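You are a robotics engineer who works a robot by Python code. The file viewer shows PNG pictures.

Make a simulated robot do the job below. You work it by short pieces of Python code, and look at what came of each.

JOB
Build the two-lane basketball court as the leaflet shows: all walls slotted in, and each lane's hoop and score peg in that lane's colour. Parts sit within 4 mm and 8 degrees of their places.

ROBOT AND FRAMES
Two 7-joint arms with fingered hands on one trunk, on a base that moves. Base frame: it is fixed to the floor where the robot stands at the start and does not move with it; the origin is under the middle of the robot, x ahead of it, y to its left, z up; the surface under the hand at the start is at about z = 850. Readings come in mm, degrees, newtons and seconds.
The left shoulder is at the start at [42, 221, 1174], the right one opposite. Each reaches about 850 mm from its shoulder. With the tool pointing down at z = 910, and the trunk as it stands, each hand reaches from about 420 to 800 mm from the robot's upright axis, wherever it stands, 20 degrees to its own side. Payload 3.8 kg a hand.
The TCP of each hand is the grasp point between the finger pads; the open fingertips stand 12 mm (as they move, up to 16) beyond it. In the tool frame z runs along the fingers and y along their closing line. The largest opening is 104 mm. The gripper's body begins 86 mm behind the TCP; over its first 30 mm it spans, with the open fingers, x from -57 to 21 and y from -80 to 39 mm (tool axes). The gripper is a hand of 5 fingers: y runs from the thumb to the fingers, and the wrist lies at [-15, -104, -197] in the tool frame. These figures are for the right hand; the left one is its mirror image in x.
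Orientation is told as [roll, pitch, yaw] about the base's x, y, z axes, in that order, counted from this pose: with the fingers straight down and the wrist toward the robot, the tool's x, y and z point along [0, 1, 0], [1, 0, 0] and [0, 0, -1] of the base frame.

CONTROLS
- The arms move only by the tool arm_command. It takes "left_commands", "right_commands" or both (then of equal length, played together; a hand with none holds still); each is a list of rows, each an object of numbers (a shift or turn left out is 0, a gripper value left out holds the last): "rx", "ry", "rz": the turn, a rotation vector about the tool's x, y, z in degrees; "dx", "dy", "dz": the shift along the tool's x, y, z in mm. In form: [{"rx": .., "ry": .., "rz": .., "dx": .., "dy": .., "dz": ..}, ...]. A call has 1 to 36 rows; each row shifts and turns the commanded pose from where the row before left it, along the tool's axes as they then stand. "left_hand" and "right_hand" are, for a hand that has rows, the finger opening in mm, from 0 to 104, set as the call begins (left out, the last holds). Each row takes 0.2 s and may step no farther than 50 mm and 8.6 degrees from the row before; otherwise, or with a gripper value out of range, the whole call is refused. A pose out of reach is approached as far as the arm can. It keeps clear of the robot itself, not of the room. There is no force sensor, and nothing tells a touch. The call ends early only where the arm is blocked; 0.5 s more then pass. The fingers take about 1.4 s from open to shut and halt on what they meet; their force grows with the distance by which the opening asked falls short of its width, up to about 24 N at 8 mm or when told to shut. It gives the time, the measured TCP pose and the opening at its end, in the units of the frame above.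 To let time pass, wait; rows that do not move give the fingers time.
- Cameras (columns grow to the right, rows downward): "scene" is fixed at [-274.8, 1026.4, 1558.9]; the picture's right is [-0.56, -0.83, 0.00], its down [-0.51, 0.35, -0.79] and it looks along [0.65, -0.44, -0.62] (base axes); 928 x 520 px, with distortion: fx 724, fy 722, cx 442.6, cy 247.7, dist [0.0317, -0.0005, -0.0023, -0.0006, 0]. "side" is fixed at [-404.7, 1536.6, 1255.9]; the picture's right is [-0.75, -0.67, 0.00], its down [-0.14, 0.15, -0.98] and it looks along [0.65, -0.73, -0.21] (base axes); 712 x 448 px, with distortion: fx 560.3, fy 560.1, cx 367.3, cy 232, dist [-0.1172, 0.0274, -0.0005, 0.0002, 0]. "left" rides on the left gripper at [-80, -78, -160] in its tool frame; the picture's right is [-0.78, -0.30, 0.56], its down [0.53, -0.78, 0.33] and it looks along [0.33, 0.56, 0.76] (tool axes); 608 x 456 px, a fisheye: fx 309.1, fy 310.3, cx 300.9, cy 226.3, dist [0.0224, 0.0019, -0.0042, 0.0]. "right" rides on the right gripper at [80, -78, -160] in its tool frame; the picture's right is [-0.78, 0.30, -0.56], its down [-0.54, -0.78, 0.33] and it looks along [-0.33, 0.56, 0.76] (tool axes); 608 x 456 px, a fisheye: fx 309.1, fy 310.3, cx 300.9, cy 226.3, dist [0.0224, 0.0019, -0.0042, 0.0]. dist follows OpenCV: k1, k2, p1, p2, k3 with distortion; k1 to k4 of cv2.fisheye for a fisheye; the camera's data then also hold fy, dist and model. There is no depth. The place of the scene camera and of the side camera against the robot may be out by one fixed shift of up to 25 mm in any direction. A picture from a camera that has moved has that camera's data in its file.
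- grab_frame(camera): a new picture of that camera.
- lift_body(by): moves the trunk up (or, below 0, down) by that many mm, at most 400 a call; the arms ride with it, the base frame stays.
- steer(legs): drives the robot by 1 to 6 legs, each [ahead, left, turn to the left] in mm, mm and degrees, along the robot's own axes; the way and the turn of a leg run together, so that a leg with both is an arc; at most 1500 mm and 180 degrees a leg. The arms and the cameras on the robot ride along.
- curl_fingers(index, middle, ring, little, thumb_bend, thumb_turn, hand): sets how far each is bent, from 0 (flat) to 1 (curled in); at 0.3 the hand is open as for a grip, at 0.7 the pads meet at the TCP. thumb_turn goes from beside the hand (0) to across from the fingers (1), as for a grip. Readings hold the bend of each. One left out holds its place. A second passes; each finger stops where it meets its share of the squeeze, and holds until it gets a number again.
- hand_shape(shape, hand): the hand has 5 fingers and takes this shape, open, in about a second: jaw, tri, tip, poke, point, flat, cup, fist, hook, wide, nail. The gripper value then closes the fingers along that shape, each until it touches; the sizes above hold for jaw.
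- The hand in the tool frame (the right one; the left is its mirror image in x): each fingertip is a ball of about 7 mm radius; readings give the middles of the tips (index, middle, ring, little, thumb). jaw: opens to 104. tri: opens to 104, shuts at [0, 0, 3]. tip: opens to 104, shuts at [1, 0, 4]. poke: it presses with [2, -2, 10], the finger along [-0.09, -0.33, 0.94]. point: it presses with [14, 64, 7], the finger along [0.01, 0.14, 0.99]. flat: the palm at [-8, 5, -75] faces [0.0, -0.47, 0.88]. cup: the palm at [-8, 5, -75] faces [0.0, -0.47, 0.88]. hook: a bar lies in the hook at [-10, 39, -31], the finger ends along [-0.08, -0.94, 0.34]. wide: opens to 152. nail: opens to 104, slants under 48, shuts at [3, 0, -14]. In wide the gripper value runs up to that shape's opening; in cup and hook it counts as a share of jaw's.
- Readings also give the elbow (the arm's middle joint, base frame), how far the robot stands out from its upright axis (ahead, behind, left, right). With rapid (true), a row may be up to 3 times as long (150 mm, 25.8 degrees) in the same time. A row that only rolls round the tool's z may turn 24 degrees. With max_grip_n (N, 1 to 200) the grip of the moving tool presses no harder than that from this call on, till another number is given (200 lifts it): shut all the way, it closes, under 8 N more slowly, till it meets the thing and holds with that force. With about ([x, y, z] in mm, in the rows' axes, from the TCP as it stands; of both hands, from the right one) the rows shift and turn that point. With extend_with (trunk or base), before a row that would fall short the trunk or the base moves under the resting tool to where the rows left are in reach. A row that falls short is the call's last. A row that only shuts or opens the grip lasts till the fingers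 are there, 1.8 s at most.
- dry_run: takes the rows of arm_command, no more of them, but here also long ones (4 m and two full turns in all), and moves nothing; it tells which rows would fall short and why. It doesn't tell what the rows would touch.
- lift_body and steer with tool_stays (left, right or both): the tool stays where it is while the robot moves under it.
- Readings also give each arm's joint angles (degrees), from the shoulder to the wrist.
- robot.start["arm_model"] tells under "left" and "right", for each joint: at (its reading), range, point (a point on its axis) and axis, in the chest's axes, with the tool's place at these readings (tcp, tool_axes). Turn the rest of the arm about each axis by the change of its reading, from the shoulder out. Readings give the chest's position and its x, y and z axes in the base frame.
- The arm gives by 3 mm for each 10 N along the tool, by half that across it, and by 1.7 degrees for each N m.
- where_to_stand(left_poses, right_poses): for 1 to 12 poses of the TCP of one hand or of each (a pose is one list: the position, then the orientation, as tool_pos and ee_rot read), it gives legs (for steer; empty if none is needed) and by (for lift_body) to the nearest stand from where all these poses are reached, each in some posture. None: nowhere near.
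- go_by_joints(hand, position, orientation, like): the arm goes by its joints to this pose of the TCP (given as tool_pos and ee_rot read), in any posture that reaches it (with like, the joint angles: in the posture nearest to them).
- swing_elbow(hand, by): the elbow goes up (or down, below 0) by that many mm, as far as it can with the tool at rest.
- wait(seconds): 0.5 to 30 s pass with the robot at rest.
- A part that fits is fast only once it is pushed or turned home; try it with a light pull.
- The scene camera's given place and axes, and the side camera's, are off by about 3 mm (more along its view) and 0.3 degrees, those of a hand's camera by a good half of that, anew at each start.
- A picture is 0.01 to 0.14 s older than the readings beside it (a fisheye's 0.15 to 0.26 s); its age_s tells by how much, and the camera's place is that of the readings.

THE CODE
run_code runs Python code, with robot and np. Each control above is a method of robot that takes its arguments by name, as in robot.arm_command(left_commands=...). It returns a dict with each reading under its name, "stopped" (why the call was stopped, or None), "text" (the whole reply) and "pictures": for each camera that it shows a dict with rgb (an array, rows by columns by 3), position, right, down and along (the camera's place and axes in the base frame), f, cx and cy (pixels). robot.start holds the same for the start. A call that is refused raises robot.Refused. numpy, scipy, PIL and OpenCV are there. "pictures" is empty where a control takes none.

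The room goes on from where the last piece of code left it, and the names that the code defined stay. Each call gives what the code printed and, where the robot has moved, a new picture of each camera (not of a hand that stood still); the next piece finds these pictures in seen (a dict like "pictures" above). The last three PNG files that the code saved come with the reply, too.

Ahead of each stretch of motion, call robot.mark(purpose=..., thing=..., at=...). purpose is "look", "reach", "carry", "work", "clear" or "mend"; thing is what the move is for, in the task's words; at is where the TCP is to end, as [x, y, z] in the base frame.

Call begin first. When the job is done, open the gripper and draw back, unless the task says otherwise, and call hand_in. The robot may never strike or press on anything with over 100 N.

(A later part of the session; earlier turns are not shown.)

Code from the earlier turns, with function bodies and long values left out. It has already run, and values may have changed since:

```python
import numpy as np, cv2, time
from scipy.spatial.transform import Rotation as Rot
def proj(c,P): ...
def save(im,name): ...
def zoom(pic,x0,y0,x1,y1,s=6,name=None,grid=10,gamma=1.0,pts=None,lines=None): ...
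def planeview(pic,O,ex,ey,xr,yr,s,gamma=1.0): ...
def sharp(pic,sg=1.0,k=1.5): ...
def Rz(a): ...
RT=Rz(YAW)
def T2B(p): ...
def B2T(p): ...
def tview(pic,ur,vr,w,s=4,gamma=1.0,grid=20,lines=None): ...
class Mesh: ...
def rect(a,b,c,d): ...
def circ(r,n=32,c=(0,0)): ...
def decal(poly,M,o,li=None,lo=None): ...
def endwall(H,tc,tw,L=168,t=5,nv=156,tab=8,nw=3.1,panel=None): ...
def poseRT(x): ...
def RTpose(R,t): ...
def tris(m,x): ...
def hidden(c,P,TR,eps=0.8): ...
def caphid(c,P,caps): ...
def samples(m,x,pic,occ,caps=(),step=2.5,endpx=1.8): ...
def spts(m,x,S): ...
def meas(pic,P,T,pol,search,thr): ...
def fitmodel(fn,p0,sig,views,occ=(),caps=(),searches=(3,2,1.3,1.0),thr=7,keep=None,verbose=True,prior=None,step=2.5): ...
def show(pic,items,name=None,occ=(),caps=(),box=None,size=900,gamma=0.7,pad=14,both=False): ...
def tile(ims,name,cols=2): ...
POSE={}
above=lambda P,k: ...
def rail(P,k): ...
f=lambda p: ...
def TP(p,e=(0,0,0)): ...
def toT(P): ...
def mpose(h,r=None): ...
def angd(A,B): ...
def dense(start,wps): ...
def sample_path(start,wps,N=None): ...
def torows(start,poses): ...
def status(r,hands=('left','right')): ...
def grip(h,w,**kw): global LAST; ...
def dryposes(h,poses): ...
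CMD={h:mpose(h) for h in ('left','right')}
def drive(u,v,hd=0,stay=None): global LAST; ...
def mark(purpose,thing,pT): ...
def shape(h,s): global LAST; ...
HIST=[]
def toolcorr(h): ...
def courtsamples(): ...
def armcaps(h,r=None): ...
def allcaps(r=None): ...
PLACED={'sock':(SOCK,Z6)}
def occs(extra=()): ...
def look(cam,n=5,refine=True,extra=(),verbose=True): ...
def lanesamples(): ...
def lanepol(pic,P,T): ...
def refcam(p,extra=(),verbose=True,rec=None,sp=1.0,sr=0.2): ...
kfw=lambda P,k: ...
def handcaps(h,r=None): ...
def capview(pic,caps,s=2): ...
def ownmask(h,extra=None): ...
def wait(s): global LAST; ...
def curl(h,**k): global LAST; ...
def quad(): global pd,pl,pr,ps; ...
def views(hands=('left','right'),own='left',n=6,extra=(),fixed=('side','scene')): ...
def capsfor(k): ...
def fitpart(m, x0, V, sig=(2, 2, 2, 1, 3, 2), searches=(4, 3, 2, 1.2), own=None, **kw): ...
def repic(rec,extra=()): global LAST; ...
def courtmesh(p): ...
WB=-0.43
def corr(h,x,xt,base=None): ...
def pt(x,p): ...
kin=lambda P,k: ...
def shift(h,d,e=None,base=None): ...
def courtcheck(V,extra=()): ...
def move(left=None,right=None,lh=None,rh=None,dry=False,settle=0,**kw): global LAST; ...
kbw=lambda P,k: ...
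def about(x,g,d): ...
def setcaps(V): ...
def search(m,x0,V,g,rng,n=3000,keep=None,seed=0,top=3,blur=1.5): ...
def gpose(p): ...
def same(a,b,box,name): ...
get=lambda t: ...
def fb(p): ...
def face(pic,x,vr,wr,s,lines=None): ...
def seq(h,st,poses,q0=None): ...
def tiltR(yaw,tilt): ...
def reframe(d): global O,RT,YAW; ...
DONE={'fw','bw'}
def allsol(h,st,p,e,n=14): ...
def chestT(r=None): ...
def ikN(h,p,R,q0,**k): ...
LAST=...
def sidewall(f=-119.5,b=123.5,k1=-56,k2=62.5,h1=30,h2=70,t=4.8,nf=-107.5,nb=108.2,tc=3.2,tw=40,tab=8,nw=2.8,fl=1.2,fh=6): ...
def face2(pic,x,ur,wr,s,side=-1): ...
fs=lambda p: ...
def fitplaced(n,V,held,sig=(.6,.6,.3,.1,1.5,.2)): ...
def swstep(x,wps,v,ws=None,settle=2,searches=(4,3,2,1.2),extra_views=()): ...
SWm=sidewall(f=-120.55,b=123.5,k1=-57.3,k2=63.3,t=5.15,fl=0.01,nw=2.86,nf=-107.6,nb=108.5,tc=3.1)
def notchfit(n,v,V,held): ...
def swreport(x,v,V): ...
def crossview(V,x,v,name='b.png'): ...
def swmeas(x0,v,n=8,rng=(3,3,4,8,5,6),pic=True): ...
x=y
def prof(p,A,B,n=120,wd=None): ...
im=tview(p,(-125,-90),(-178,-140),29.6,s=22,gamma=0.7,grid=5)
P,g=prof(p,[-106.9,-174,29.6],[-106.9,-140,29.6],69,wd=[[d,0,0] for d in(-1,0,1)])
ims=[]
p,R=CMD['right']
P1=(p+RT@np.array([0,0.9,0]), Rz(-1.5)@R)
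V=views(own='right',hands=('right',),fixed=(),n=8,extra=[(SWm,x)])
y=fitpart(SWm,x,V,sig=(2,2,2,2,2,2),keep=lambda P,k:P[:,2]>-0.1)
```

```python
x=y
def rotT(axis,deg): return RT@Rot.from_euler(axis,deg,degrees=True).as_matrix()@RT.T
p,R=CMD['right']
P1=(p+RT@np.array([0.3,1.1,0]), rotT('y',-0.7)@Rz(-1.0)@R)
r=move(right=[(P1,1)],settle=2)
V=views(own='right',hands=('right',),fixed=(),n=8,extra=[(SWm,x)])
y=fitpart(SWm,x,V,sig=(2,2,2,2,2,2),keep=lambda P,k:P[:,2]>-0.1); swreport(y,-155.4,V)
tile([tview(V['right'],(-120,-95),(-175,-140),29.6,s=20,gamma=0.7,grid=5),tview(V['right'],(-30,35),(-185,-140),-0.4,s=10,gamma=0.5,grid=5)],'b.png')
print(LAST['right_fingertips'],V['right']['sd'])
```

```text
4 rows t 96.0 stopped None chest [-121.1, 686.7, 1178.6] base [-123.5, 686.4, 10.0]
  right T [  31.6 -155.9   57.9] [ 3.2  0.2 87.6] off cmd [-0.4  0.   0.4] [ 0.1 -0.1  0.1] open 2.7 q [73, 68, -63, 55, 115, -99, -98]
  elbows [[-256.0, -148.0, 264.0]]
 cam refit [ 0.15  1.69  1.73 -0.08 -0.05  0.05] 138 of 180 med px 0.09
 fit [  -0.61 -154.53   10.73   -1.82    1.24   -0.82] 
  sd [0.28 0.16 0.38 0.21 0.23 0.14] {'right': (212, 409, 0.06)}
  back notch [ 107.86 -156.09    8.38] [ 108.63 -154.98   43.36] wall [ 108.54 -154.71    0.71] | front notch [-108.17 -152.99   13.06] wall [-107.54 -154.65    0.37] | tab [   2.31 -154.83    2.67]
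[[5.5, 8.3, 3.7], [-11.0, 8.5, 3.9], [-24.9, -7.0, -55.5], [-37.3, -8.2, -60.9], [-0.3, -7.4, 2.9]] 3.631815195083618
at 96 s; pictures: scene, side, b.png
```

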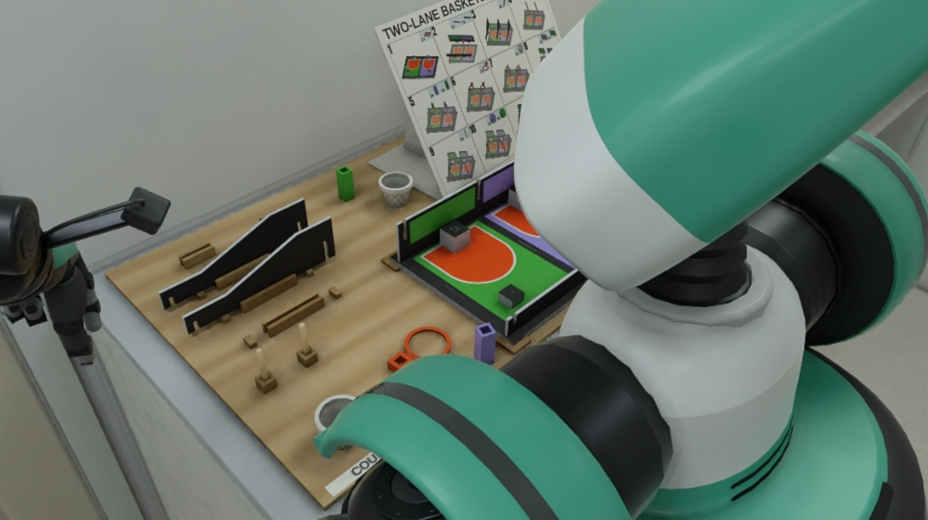

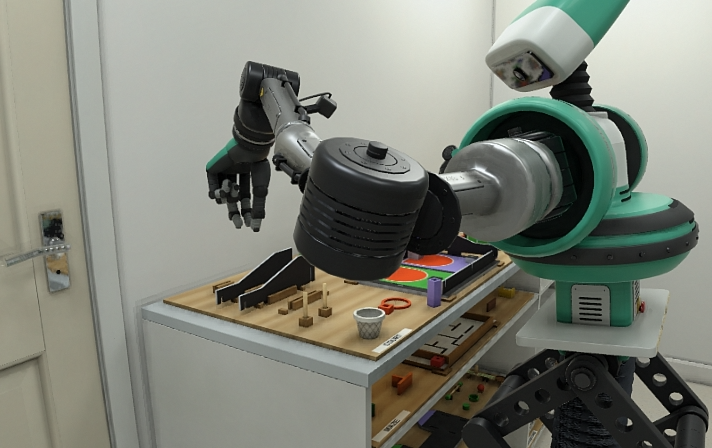

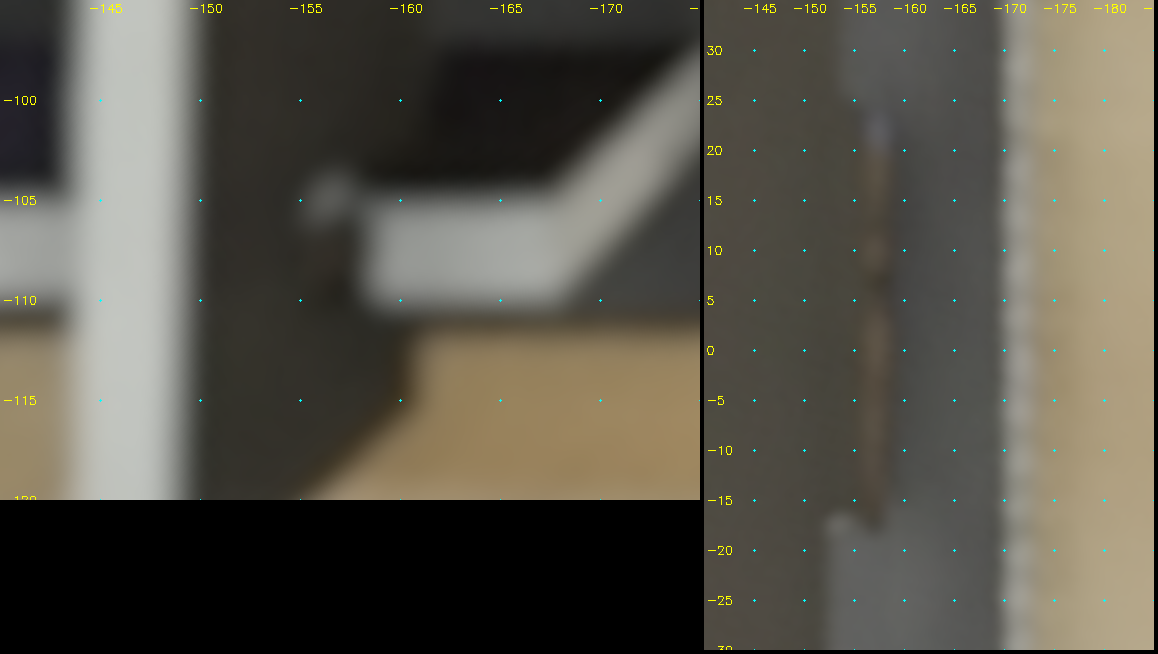

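```python
x=y
def frontview(V,v,name='b.png'):
    tile([tview(V['right'],(-120,-95),(v-20,v+15),29.6,s=20,gamma=0.7,grid=5),tview(V['right'],(-30,35),(v-30,v+15),-0.4,s=10,gamma=0.5,grid=5)],name)
def swlook(x,v):
    V=views(own='right',hands=('right',),fixed=(),n=8,extra=[(SWm,x)])
    y=fitpart(SWm,x,V,sig=(2,2,2,2,2,2),keep=lambda P,k:P[:,2]>-0.1); swreport(y,v,V); frontview(V,v); print(LAST['right_fingertips']); return y,V
p,R=CMD['right']
P0=(p+RT@np.array([0,0,-0.7]), rotT('y',-2.0)@R)
P1=(p+RT@np.array([0,-0.9,-1.0]), rotT('y',-3.0)@Rz(1.2)@R)
r=move(right=[(P0,1),(P1,0.25)],settle=2)
y,V=swlook(x,-155)
```

```text
8 rows t 97.7 stopped None chest [-121.2, 686.7, 1178.6] base [-123.5, 686.4, 10.0]
  right T [  30.6 -156.6   56.7] [-0.   0.4 88.6] off cmd [-1.5  0.3  0.2] [-0.1  0.2 -0.1] open 2.2 q [71, 70, -62, 58, 117, -97, -100]
  elbows [[-269.0, -151.0, 266.0]]
 cam refit [-0.37  0.92  1.31 -0.12 -0.06 -0.09] 139 of 177 med px 0.11
 fit [   1.03 -156.42    9.43   -1.97   -0.18   -0.35] 
  sd [0.25 0.15 0.37 0.19 0.22 0.13] {'right': (221, 397, 0.06)}
  back notch [ 109.52 -157.08    9.76] [ 109.42 -155.88   44.74] wall [ 108.74 -155.99    0.33] | front notch [-106.57 -155.78    9.09] wall [-106.88 -155.2     0.5 ] | tab [   4.15 -156.72    1.44]
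[[5.5, 8.3, 3.7], [-11.0, 8.5, 3.9], [-24.9, -7.0, -55.5], [-37.3, -8.2, -60.9], [-0.3, -7.4, 2.9]]
at 98 s; pictures: scene, right, side, b.png
```

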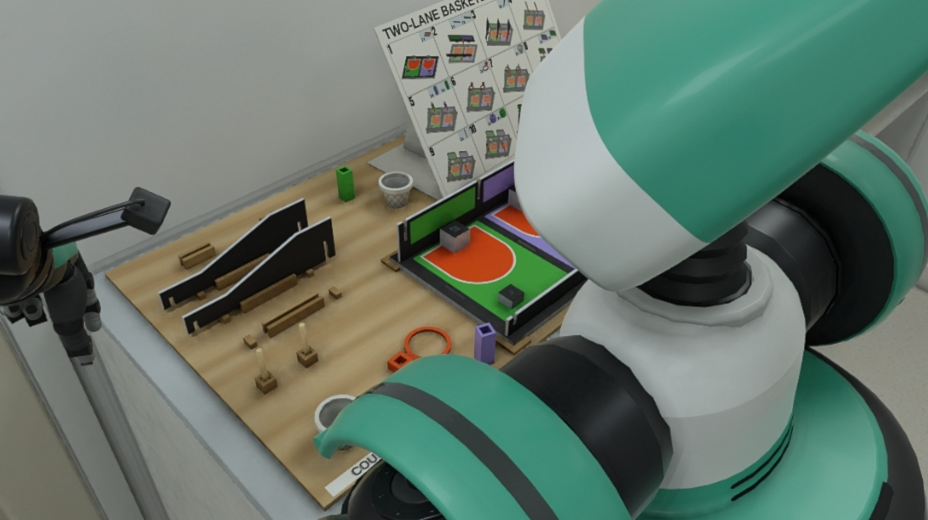

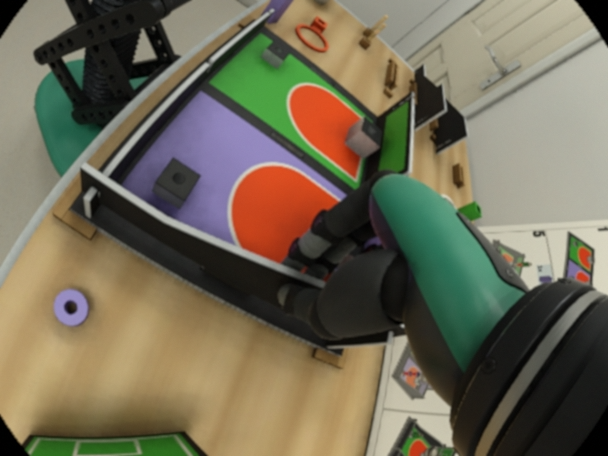

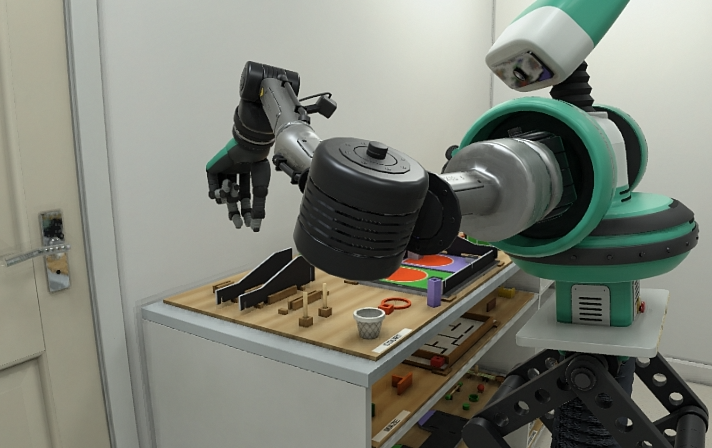

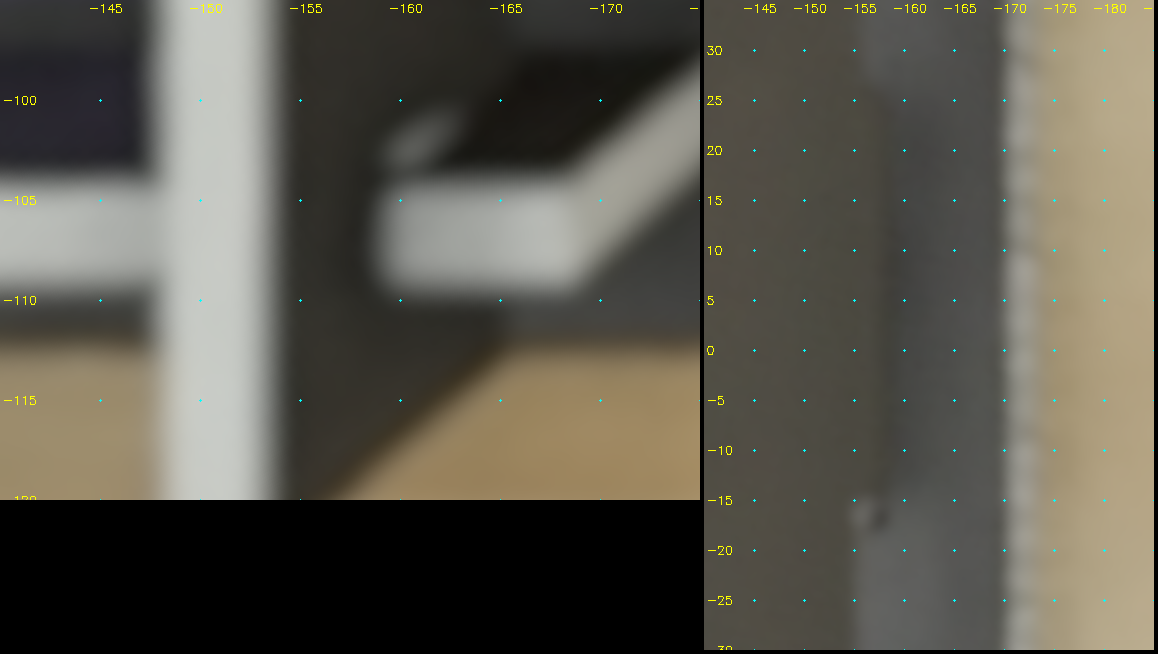

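```python
x=y
def turnabout(P,gT,axis,deg,d=(0,0,0)):
    D=rotT(axis,deg); g=T2B(gT); return (D@(P[0]-g)+g+RT@np.array(d,float), D@P[1])
mark('carry','side wall',[31.5,-157,52])
P0=turnabout(CMD['right'],[32,-155.2,52],'x',3.0,(-0.8,0,0))
P1=(P0[0]+RT@np.array([0,0,-4.5]),P0[1])
r=move(right=[(P0,0.6),(P1,1.5)],settle=2)
y,V=swlook(np.array([0.2,-155.4,5,0,0,0]),-155)
```

```text
8 rows t 99.4 stopped None chest [-121.1, 686.9, 1178.9] base [-123.5, 686.4, 10.0]
  right T [  31.3 -156.1   52.7] [ 0.1 -2.7 88.7] off cmd [0.  1.  0.8] [-0.1  0.  -0. ] open 2.2 q [73, 69, -66, 54, 120, -97, -103]
  elbows [[-260.0, -152.0, 265.0]]
 cam refit [-1.58  0.53  1.24 -0.02 -0.01  0.03] 126 of 172 med px 0.1
 fit [   0.65 -154.49    4.09   -0.46   -0.13   -0.33] 
  sd [0.25 0.21 0.37 0.24 0.22 0.15] {'right': (201, 403, 0.07)}
  back notch [ 109.15 -155.13    4.33] [ 109.07 -154.84   39.33] wall [ 108.57 -155.04    0.31] | front notch [-106.95 -153.87    3.85] wall [-106.59 -154.29    0.32] | tab [   3.77 -154.58   -3.9 ]
[[5.5, 8.3, 3.7], [-11.0, 8.5, 3.9], [-24.9, -7.0, -55.5], [-37.3, -8.2, -60.9], [-0.3, -7.4, 2.9]]
at 99 s; pictures: scene, right, side, b.png
```

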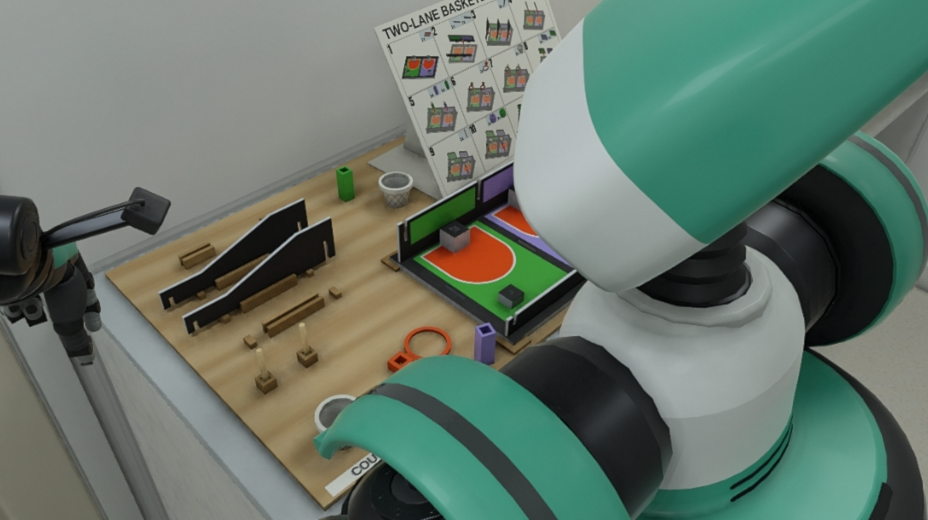

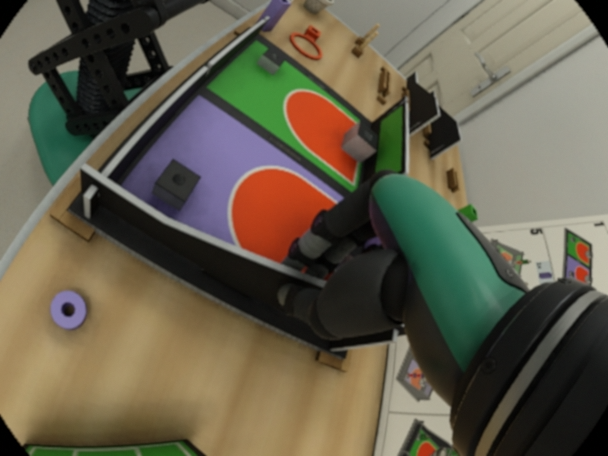

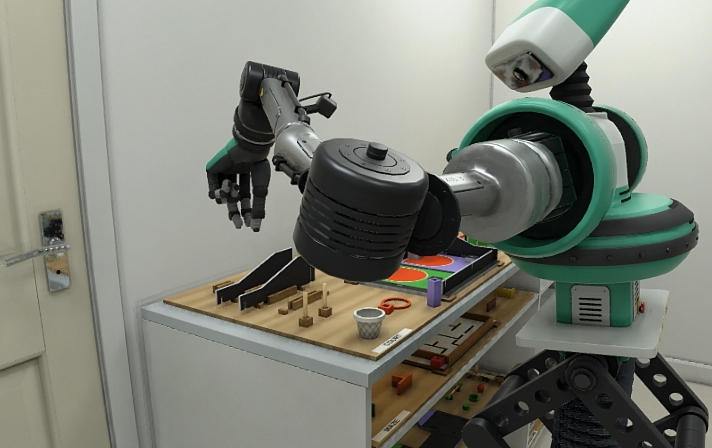

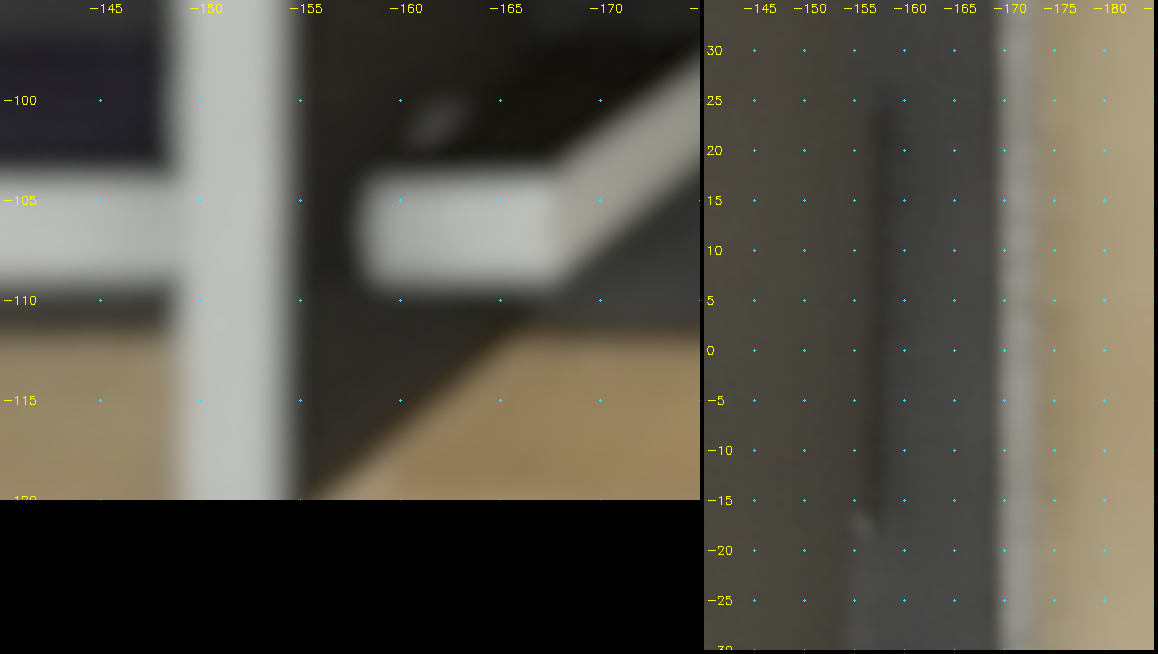

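```python
x=y
mark('work','side wall',[31,-157.3,45])
r=move(right=[(shift('right',[-0.3,-0.3,-7]),2)],settle=2)
y,V=swlook(np.array([0.2,-155.2,-0.4,0,0,0]),-155)
show(V['right'],[(SWm,y)],'a.png',occs([(SWm,y)]),handcaps('right'),size=1200,gamma=0.6)
```

```text
7 rows t 100.9 stopped None chest [-121.4, 687.1, 1178.9] base [-123.5, 686.4, 10.0]
  right T [  31.1 -157.    46.8] [ 0.1 -2.7 88.7] off cmd [0.2 0.4 1.9] [-0.1  0.  -0. ] open 2.2 q [72, 69, -66, 54, 120, -97, -104]
  elbows [[-260.0, -150.0, 263.0]]
 cam refit [-1.46 -0.27  1.71 -0.25 -0.08  0.02] 142 of 172 med px 0.11
 fit [   0.42 -155.17   -2.04   -0.67    0.89    0.27] 
  sd [0.3  0.58 1.06 0.24 0.51 0.29] {'right': (196, 386, 0.06)}
  back notch [ 108.9  -154.66   -3.73] [ 109.45 -154.25   31.27] wall [ 110.37 -155.78    0.41] | front notch [-107.17 -155.67   -0.36] wall [-107.02 -155.56    0.49] | tab [   3.39 -155.25  -10.08]
[[5.5, 8.3, 3.7], [-11.0, 8.5, 3.9], [-24.9, -7.0, -55.5], [-37.3, -8.2, -60.9], [-0.3, -7.4, 2.9]]
at 101 s; pictures: scene, right, side, b.png, a.png
```

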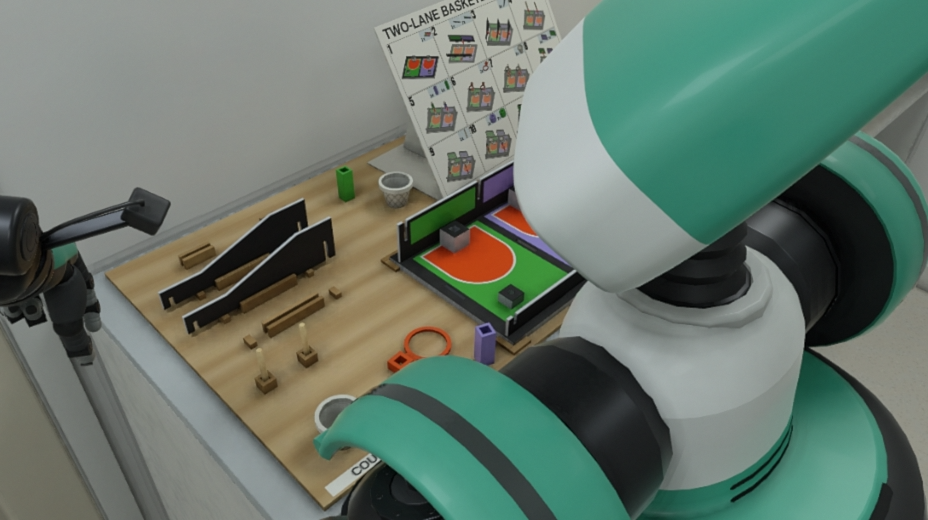

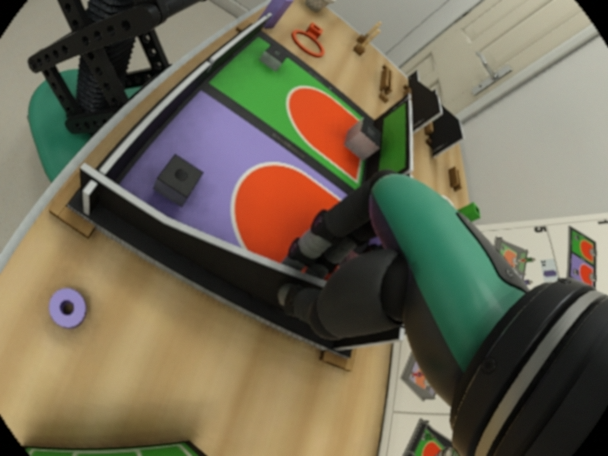

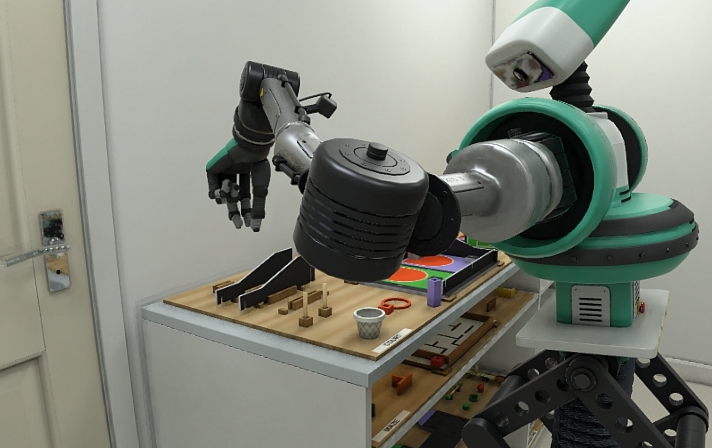

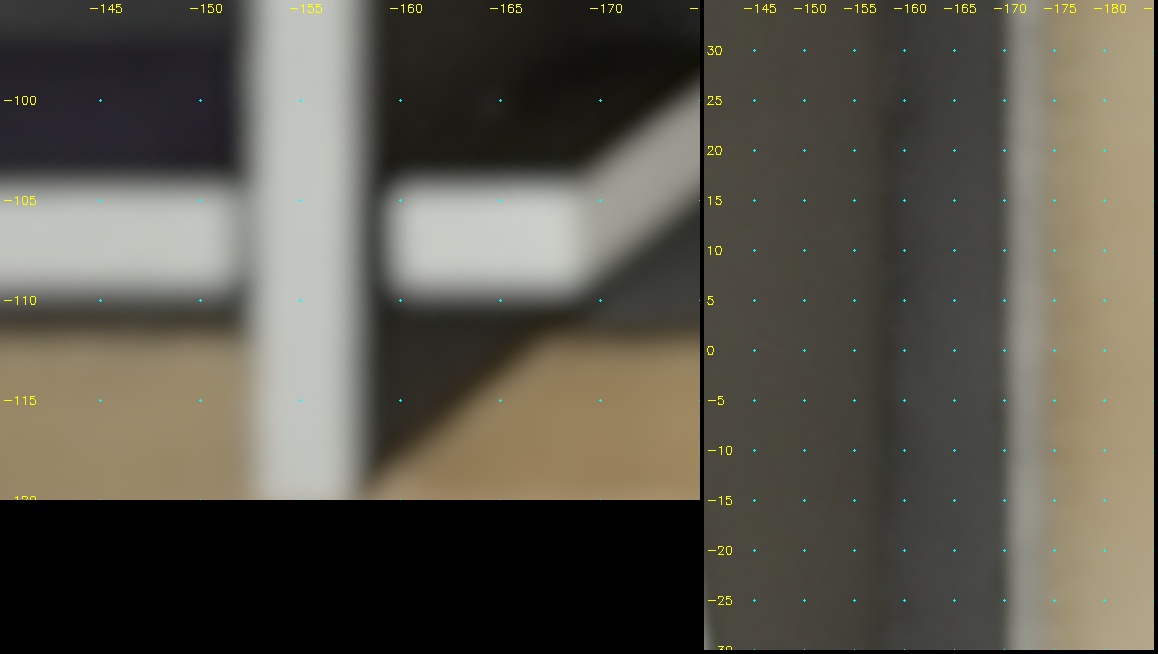

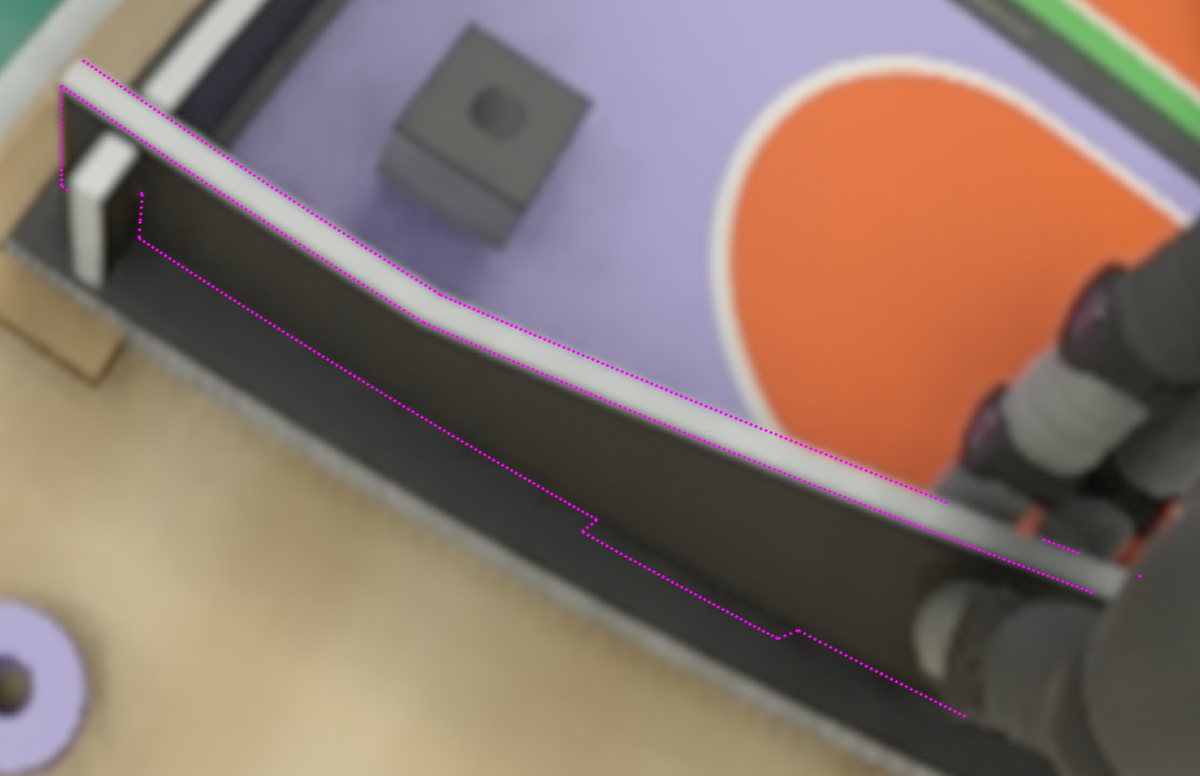

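```python
PLACED['sw3']=(SWm,np.array([0.2,-155.3,WB,0,0,0.])); DONE.add('sw3')
print({k:np.round(v,2).tolist() for k,v in POSE.items()})
RG=tiltR(0,-8)
Vs={'scene':look('scene')}
for k in ('sw2','sw1'):
    m,x0=PLACED.pop(k); y=fitpart(m,x0,Vs,sig=(1,1,0,1.5,0,0.5)); PLACED[k]=(m,x0); print(k,np.round(x0,2))
u=POSE['sw2'][0]+1
pT,e=toT(CMD['right'])
W=[(TP([pT[0],pT[1],105],e),20,25),(TP([u-5,318,125],RG),45,30),(TP([u,325.5,80],RG),25,5),(TP([u,325.5,46],RG),14)]
move(right=W,dry=True)
```

```text
{'sw3': [126.34, 350.11, -0.3, 0.88, -0.03, -90.13], 'sw2': [192.79, 350.52, -0.41, 1.57, -0.03, -90.11], 'sw1': [258.54, 350.3, 0.19, 2.55, -0.01, -89.97], 'bw': [334.3, 306.43, 0.14, 0.01, -0.22, -0.01], 'fw': [167.9, 10.57, -0.62, -0.08, -1.7, -0.13]}
 fit [192.55 349.34  -0.41   0.44  -0.03 -90.01] 
  sd [0.13 0.13 0.   0.15 0.   0.05] {'scene': (203, 241, 0.07)}
sw2 [192.79 350.52  -0.41   1.57  -0.03 -90.11]
 fit [258.54 349.47   0.19   1.2   -0.01 -89.8 ] 
  sd [0.22 0.16 0.   0.24 0.   0.08] {'scene': (182, 213, 0.08)}
sw1 [258.54 350.3    0.19   2.55  -0.01 -89.97]
21 rows; every row is in reach
right fingertips at the last pose, as now bent (base frame): [[497.0, 794.0, 911.0], [500.0, 777.0, 914.0], [486.0, 769.0, 975.0], [487.0, 758.0, 982.0], [482.0, 785.0, 913.0]]
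at 101 s; pictures: scene, side
```

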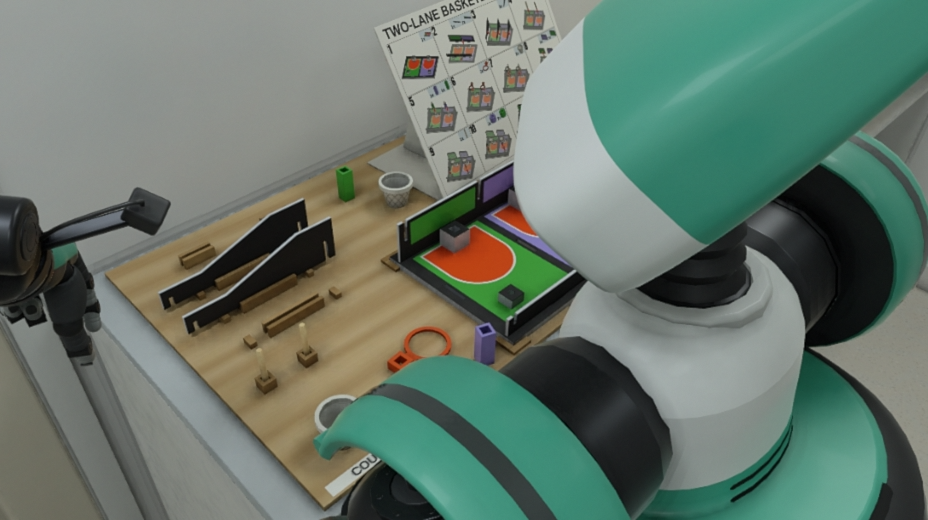

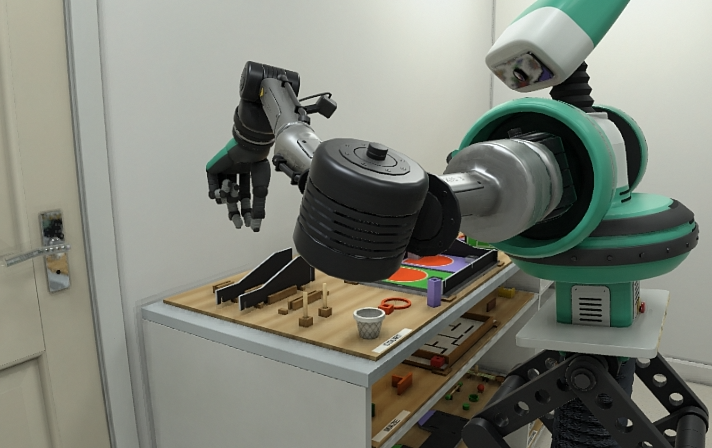

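```python
mark('clear','side wall',[pT[0],pT[1],105])
grip('right',26)
print(LAST['right_shape'],LAST['right_fingertips'])
mark('reach','second side wall',[u,325.5,46])
r=move(right=W,settle=1)
Vs={'scene':look('scene')}
PLACED['sw2']=(SWm,np.array([192.6,349.8,-0.4,0.8,0,-90.05]))
tp=B2T(mpose('right')[0]); print(tp)
zoom(Vs['scene'],200,130,400,330,4,'a.png',grid=0)
```

```text
t 101.6 stopped None chest [-121.1, 686.9, 1178.8] base [-123.5, 686.4, 10.0]
  right T [  30.4 -157.    45.2] [ 0.1 -2.7 88.7] off cmd [-0.5  0.4  0.3] [-0.1  0.  -0. ] open 3.2 q [72, 69, -66, 54, 120, -97, -104]
  tips [[6.1, 10.2, 4.4], [-11.0, 10.4, 3.8], [-24.9, -7.0, -55.5], [-37.3, -8.2, -60.9], [-0.9, -9.6, 2.6]] [0.67, 0.67, 0.95, 0.96, 0.69, 1.0]
tri [[6.1, 10.2, 4.4], [-11.0, 10.4, 3.8], [-24.9, -7.0, -55.5], [-37.3, -8.2, -60.9], [-0.9, -9.6, 2.6]]
22 rows t 106.5 stopped None chest [-121.0, 687.1, 1178.4] base [-123.5, 686.4, 10.0]
  right T [193.2 325.5  46.4] [-8.  -0.1  0. ] off cmd [-0.6 -0.   0.4] [ 0.  -0.1  0. ] open 23.4 q [85, 14, -84, 74, 42, -78, 61]
  elbows [[-102.0, 69.0, 247.0]]
[193.16 325.47  46.43]
at 106 s; pictures: scene, right, side, a.png
```

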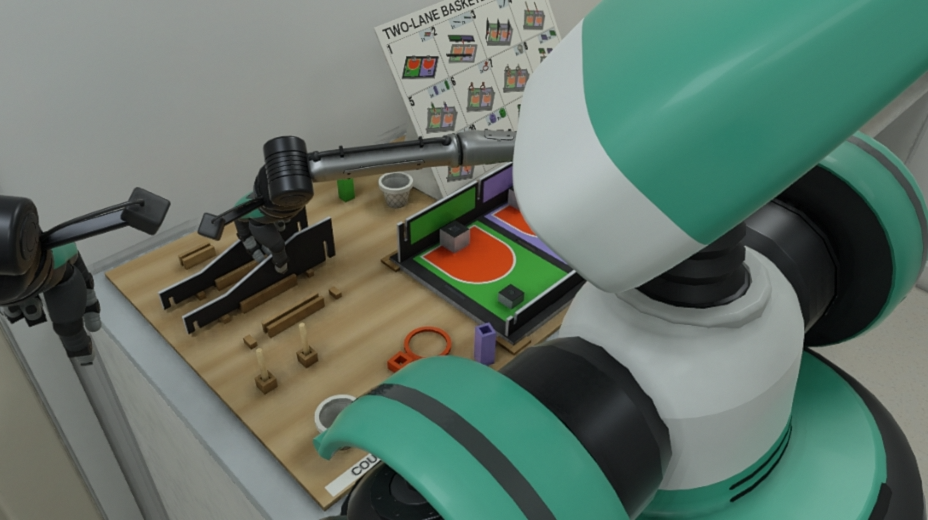

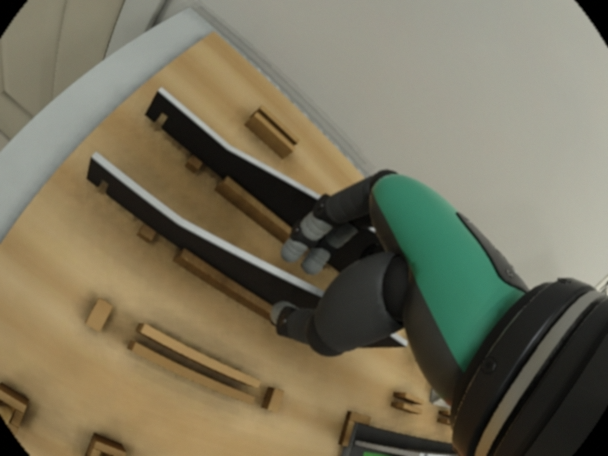

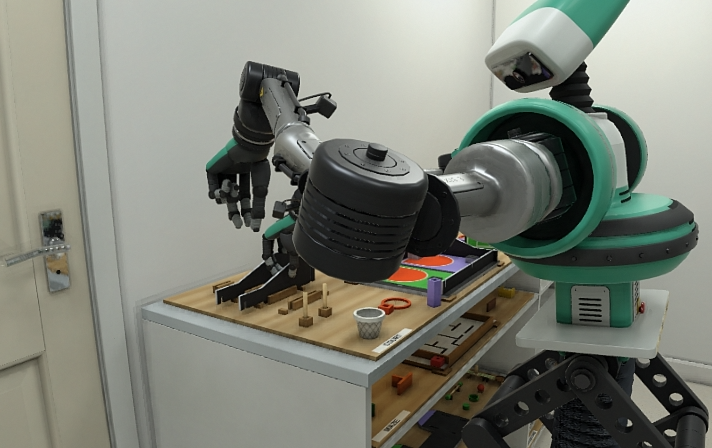

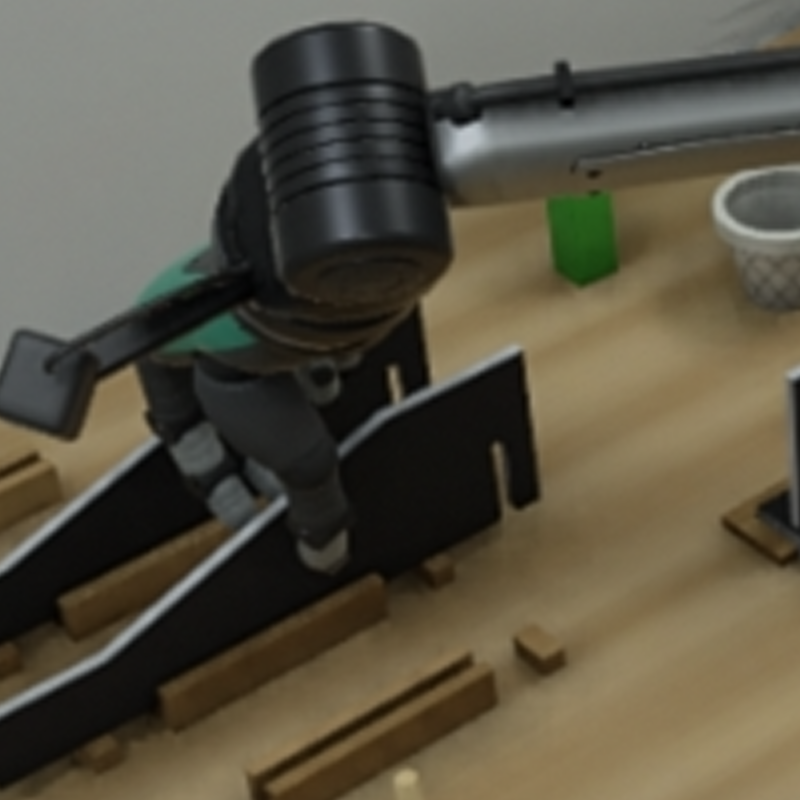

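```python
del PLACED['sw2']
x0=np.array([192.6,349.8,-0.4,0.8,0,-90.05])
V=views(own='right',hands=('right',),fixed=('scene',),n=10,extra=[(SWm,x0)])
y=fitpart(SWm,x0,V,sig=(2,2,2,2,1,1),keep=lambda P,k:(P[:,2]>12)|(np.abs(P[:,0])>75))
R_,t_=poseRT(y)
show(V['right'],[(SWm,y)],'a.png',occs([(SWm,y)]),handcaps('right'),size=1200,gamma=0.6)
ims=[]
for k in ('right','scene'):
  for xr in ((-130,-85),(85,130)):
    ims.append(planeview(sharp(V[k],1.0,0.8),t_+R_@[0,-2.4,0],R_[:,0],R_[:,2],xr,(-10,45),10,0.6))
tile(ims,'b.png',4)
```

```text
fit [190.88 350.39   1.4    1.13   0.22 -89.77] 
  sd [0.08 0.14 0.1  0.09 0.06 0.04] {'right': (240, 396, 0.28), 'scene': (167, 180, 0.1)}
at 106 s; pictures: a.png, b.png
```

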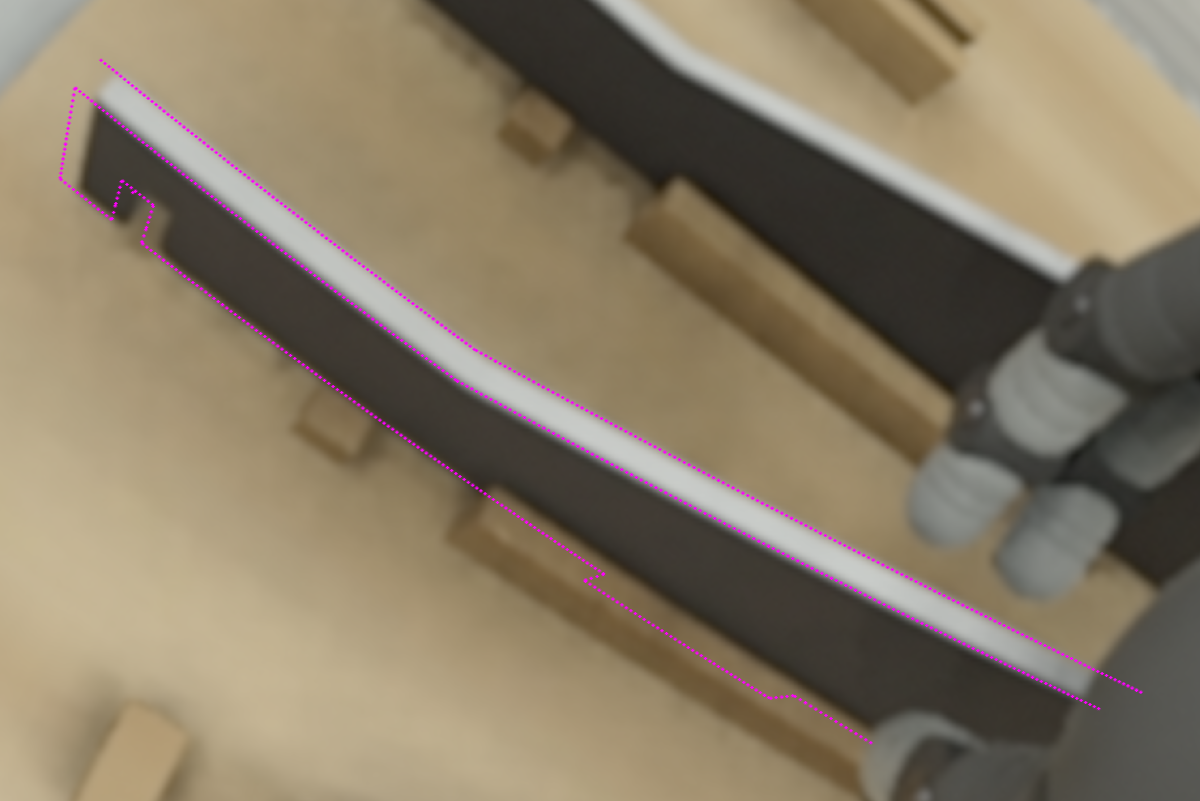

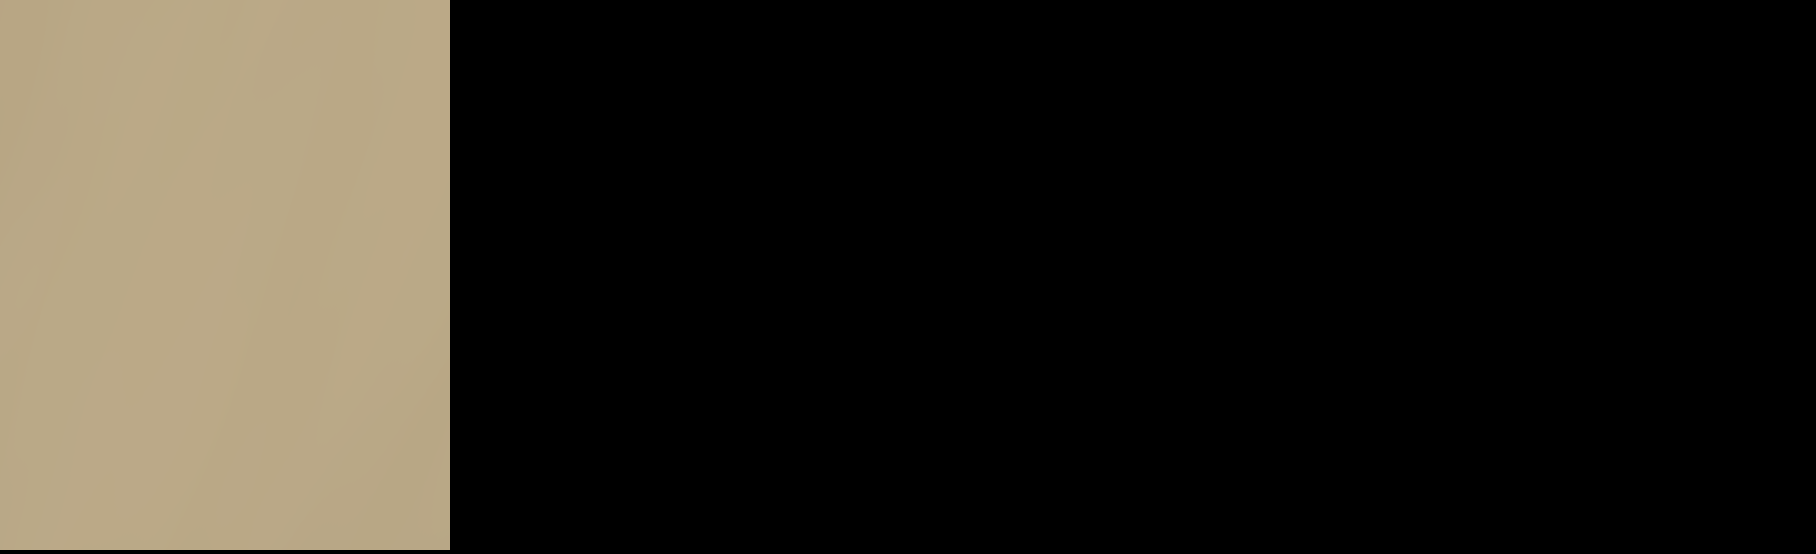

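```python
kp=lambda P,k:(P[:,2]>12)|(np.abs(P[:,0])>75)
V1={'right':V['right']}; V2={'scene':V['scene']}
y1=fitpart(SWm,x0+[0,-3,0,0,0,0],V1,sig=(3,5,3,3,2,2),searches=(6,5,4,3,2,1.2),keep=kp)
y2=fitpart(SWm,x0,V2,sig=(2,2,0,2,0,1),keep=kp)
a=show(V['right'],[(SWm,y1)],None,occs([(SWm,y1)]),handcaps('right'),size=900,gamma=0.6)
b=show(V['scene'],[(SWm,y2)],None,occs([(SWm,y2)]),handcaps('right'),size=900,gamma=0.6)
tile([a,b],'a.png')
def pview(p,y,off,xr,zr,s,g=0.6):
    R_,t_=poseRT(y); return planeview(p,T2B(t_+R_@[0,off,0]),RT@R_[:,0],-RT@R_[:,2],xr,(-zr[1],-zr[0]),s,g)
ims=[pview(sharp(V['right'],1.0,0.8),y1,-2.4,(-130,-85),(-10,45),10),pview(sharp(V['scene'],1.0,0.8),y2,-2.4,(-130,-85),(-10,45),10),pview(sharp(V['scene'],1.0,0.8),y2,-2.4,(85,130),(-10,45),10)]
tile(ims,'b.png',3)
```

```text
fit [192.21 348.37  -3.61  -0.08  -0.41 -90.36] 
  sd [0.09 0.11 0.3  0.11 0.14 0.08] {'right': (253, 387, 0.16)}
 fit [192.62 349.2   -0.4    0.49   0.   -89.96] 
  sd [0.16 0.14 0.   0.19 0.   0.05] {'scene': (165, 179, 0.06)}
at 106 s; pictures: a.png, b.png
```

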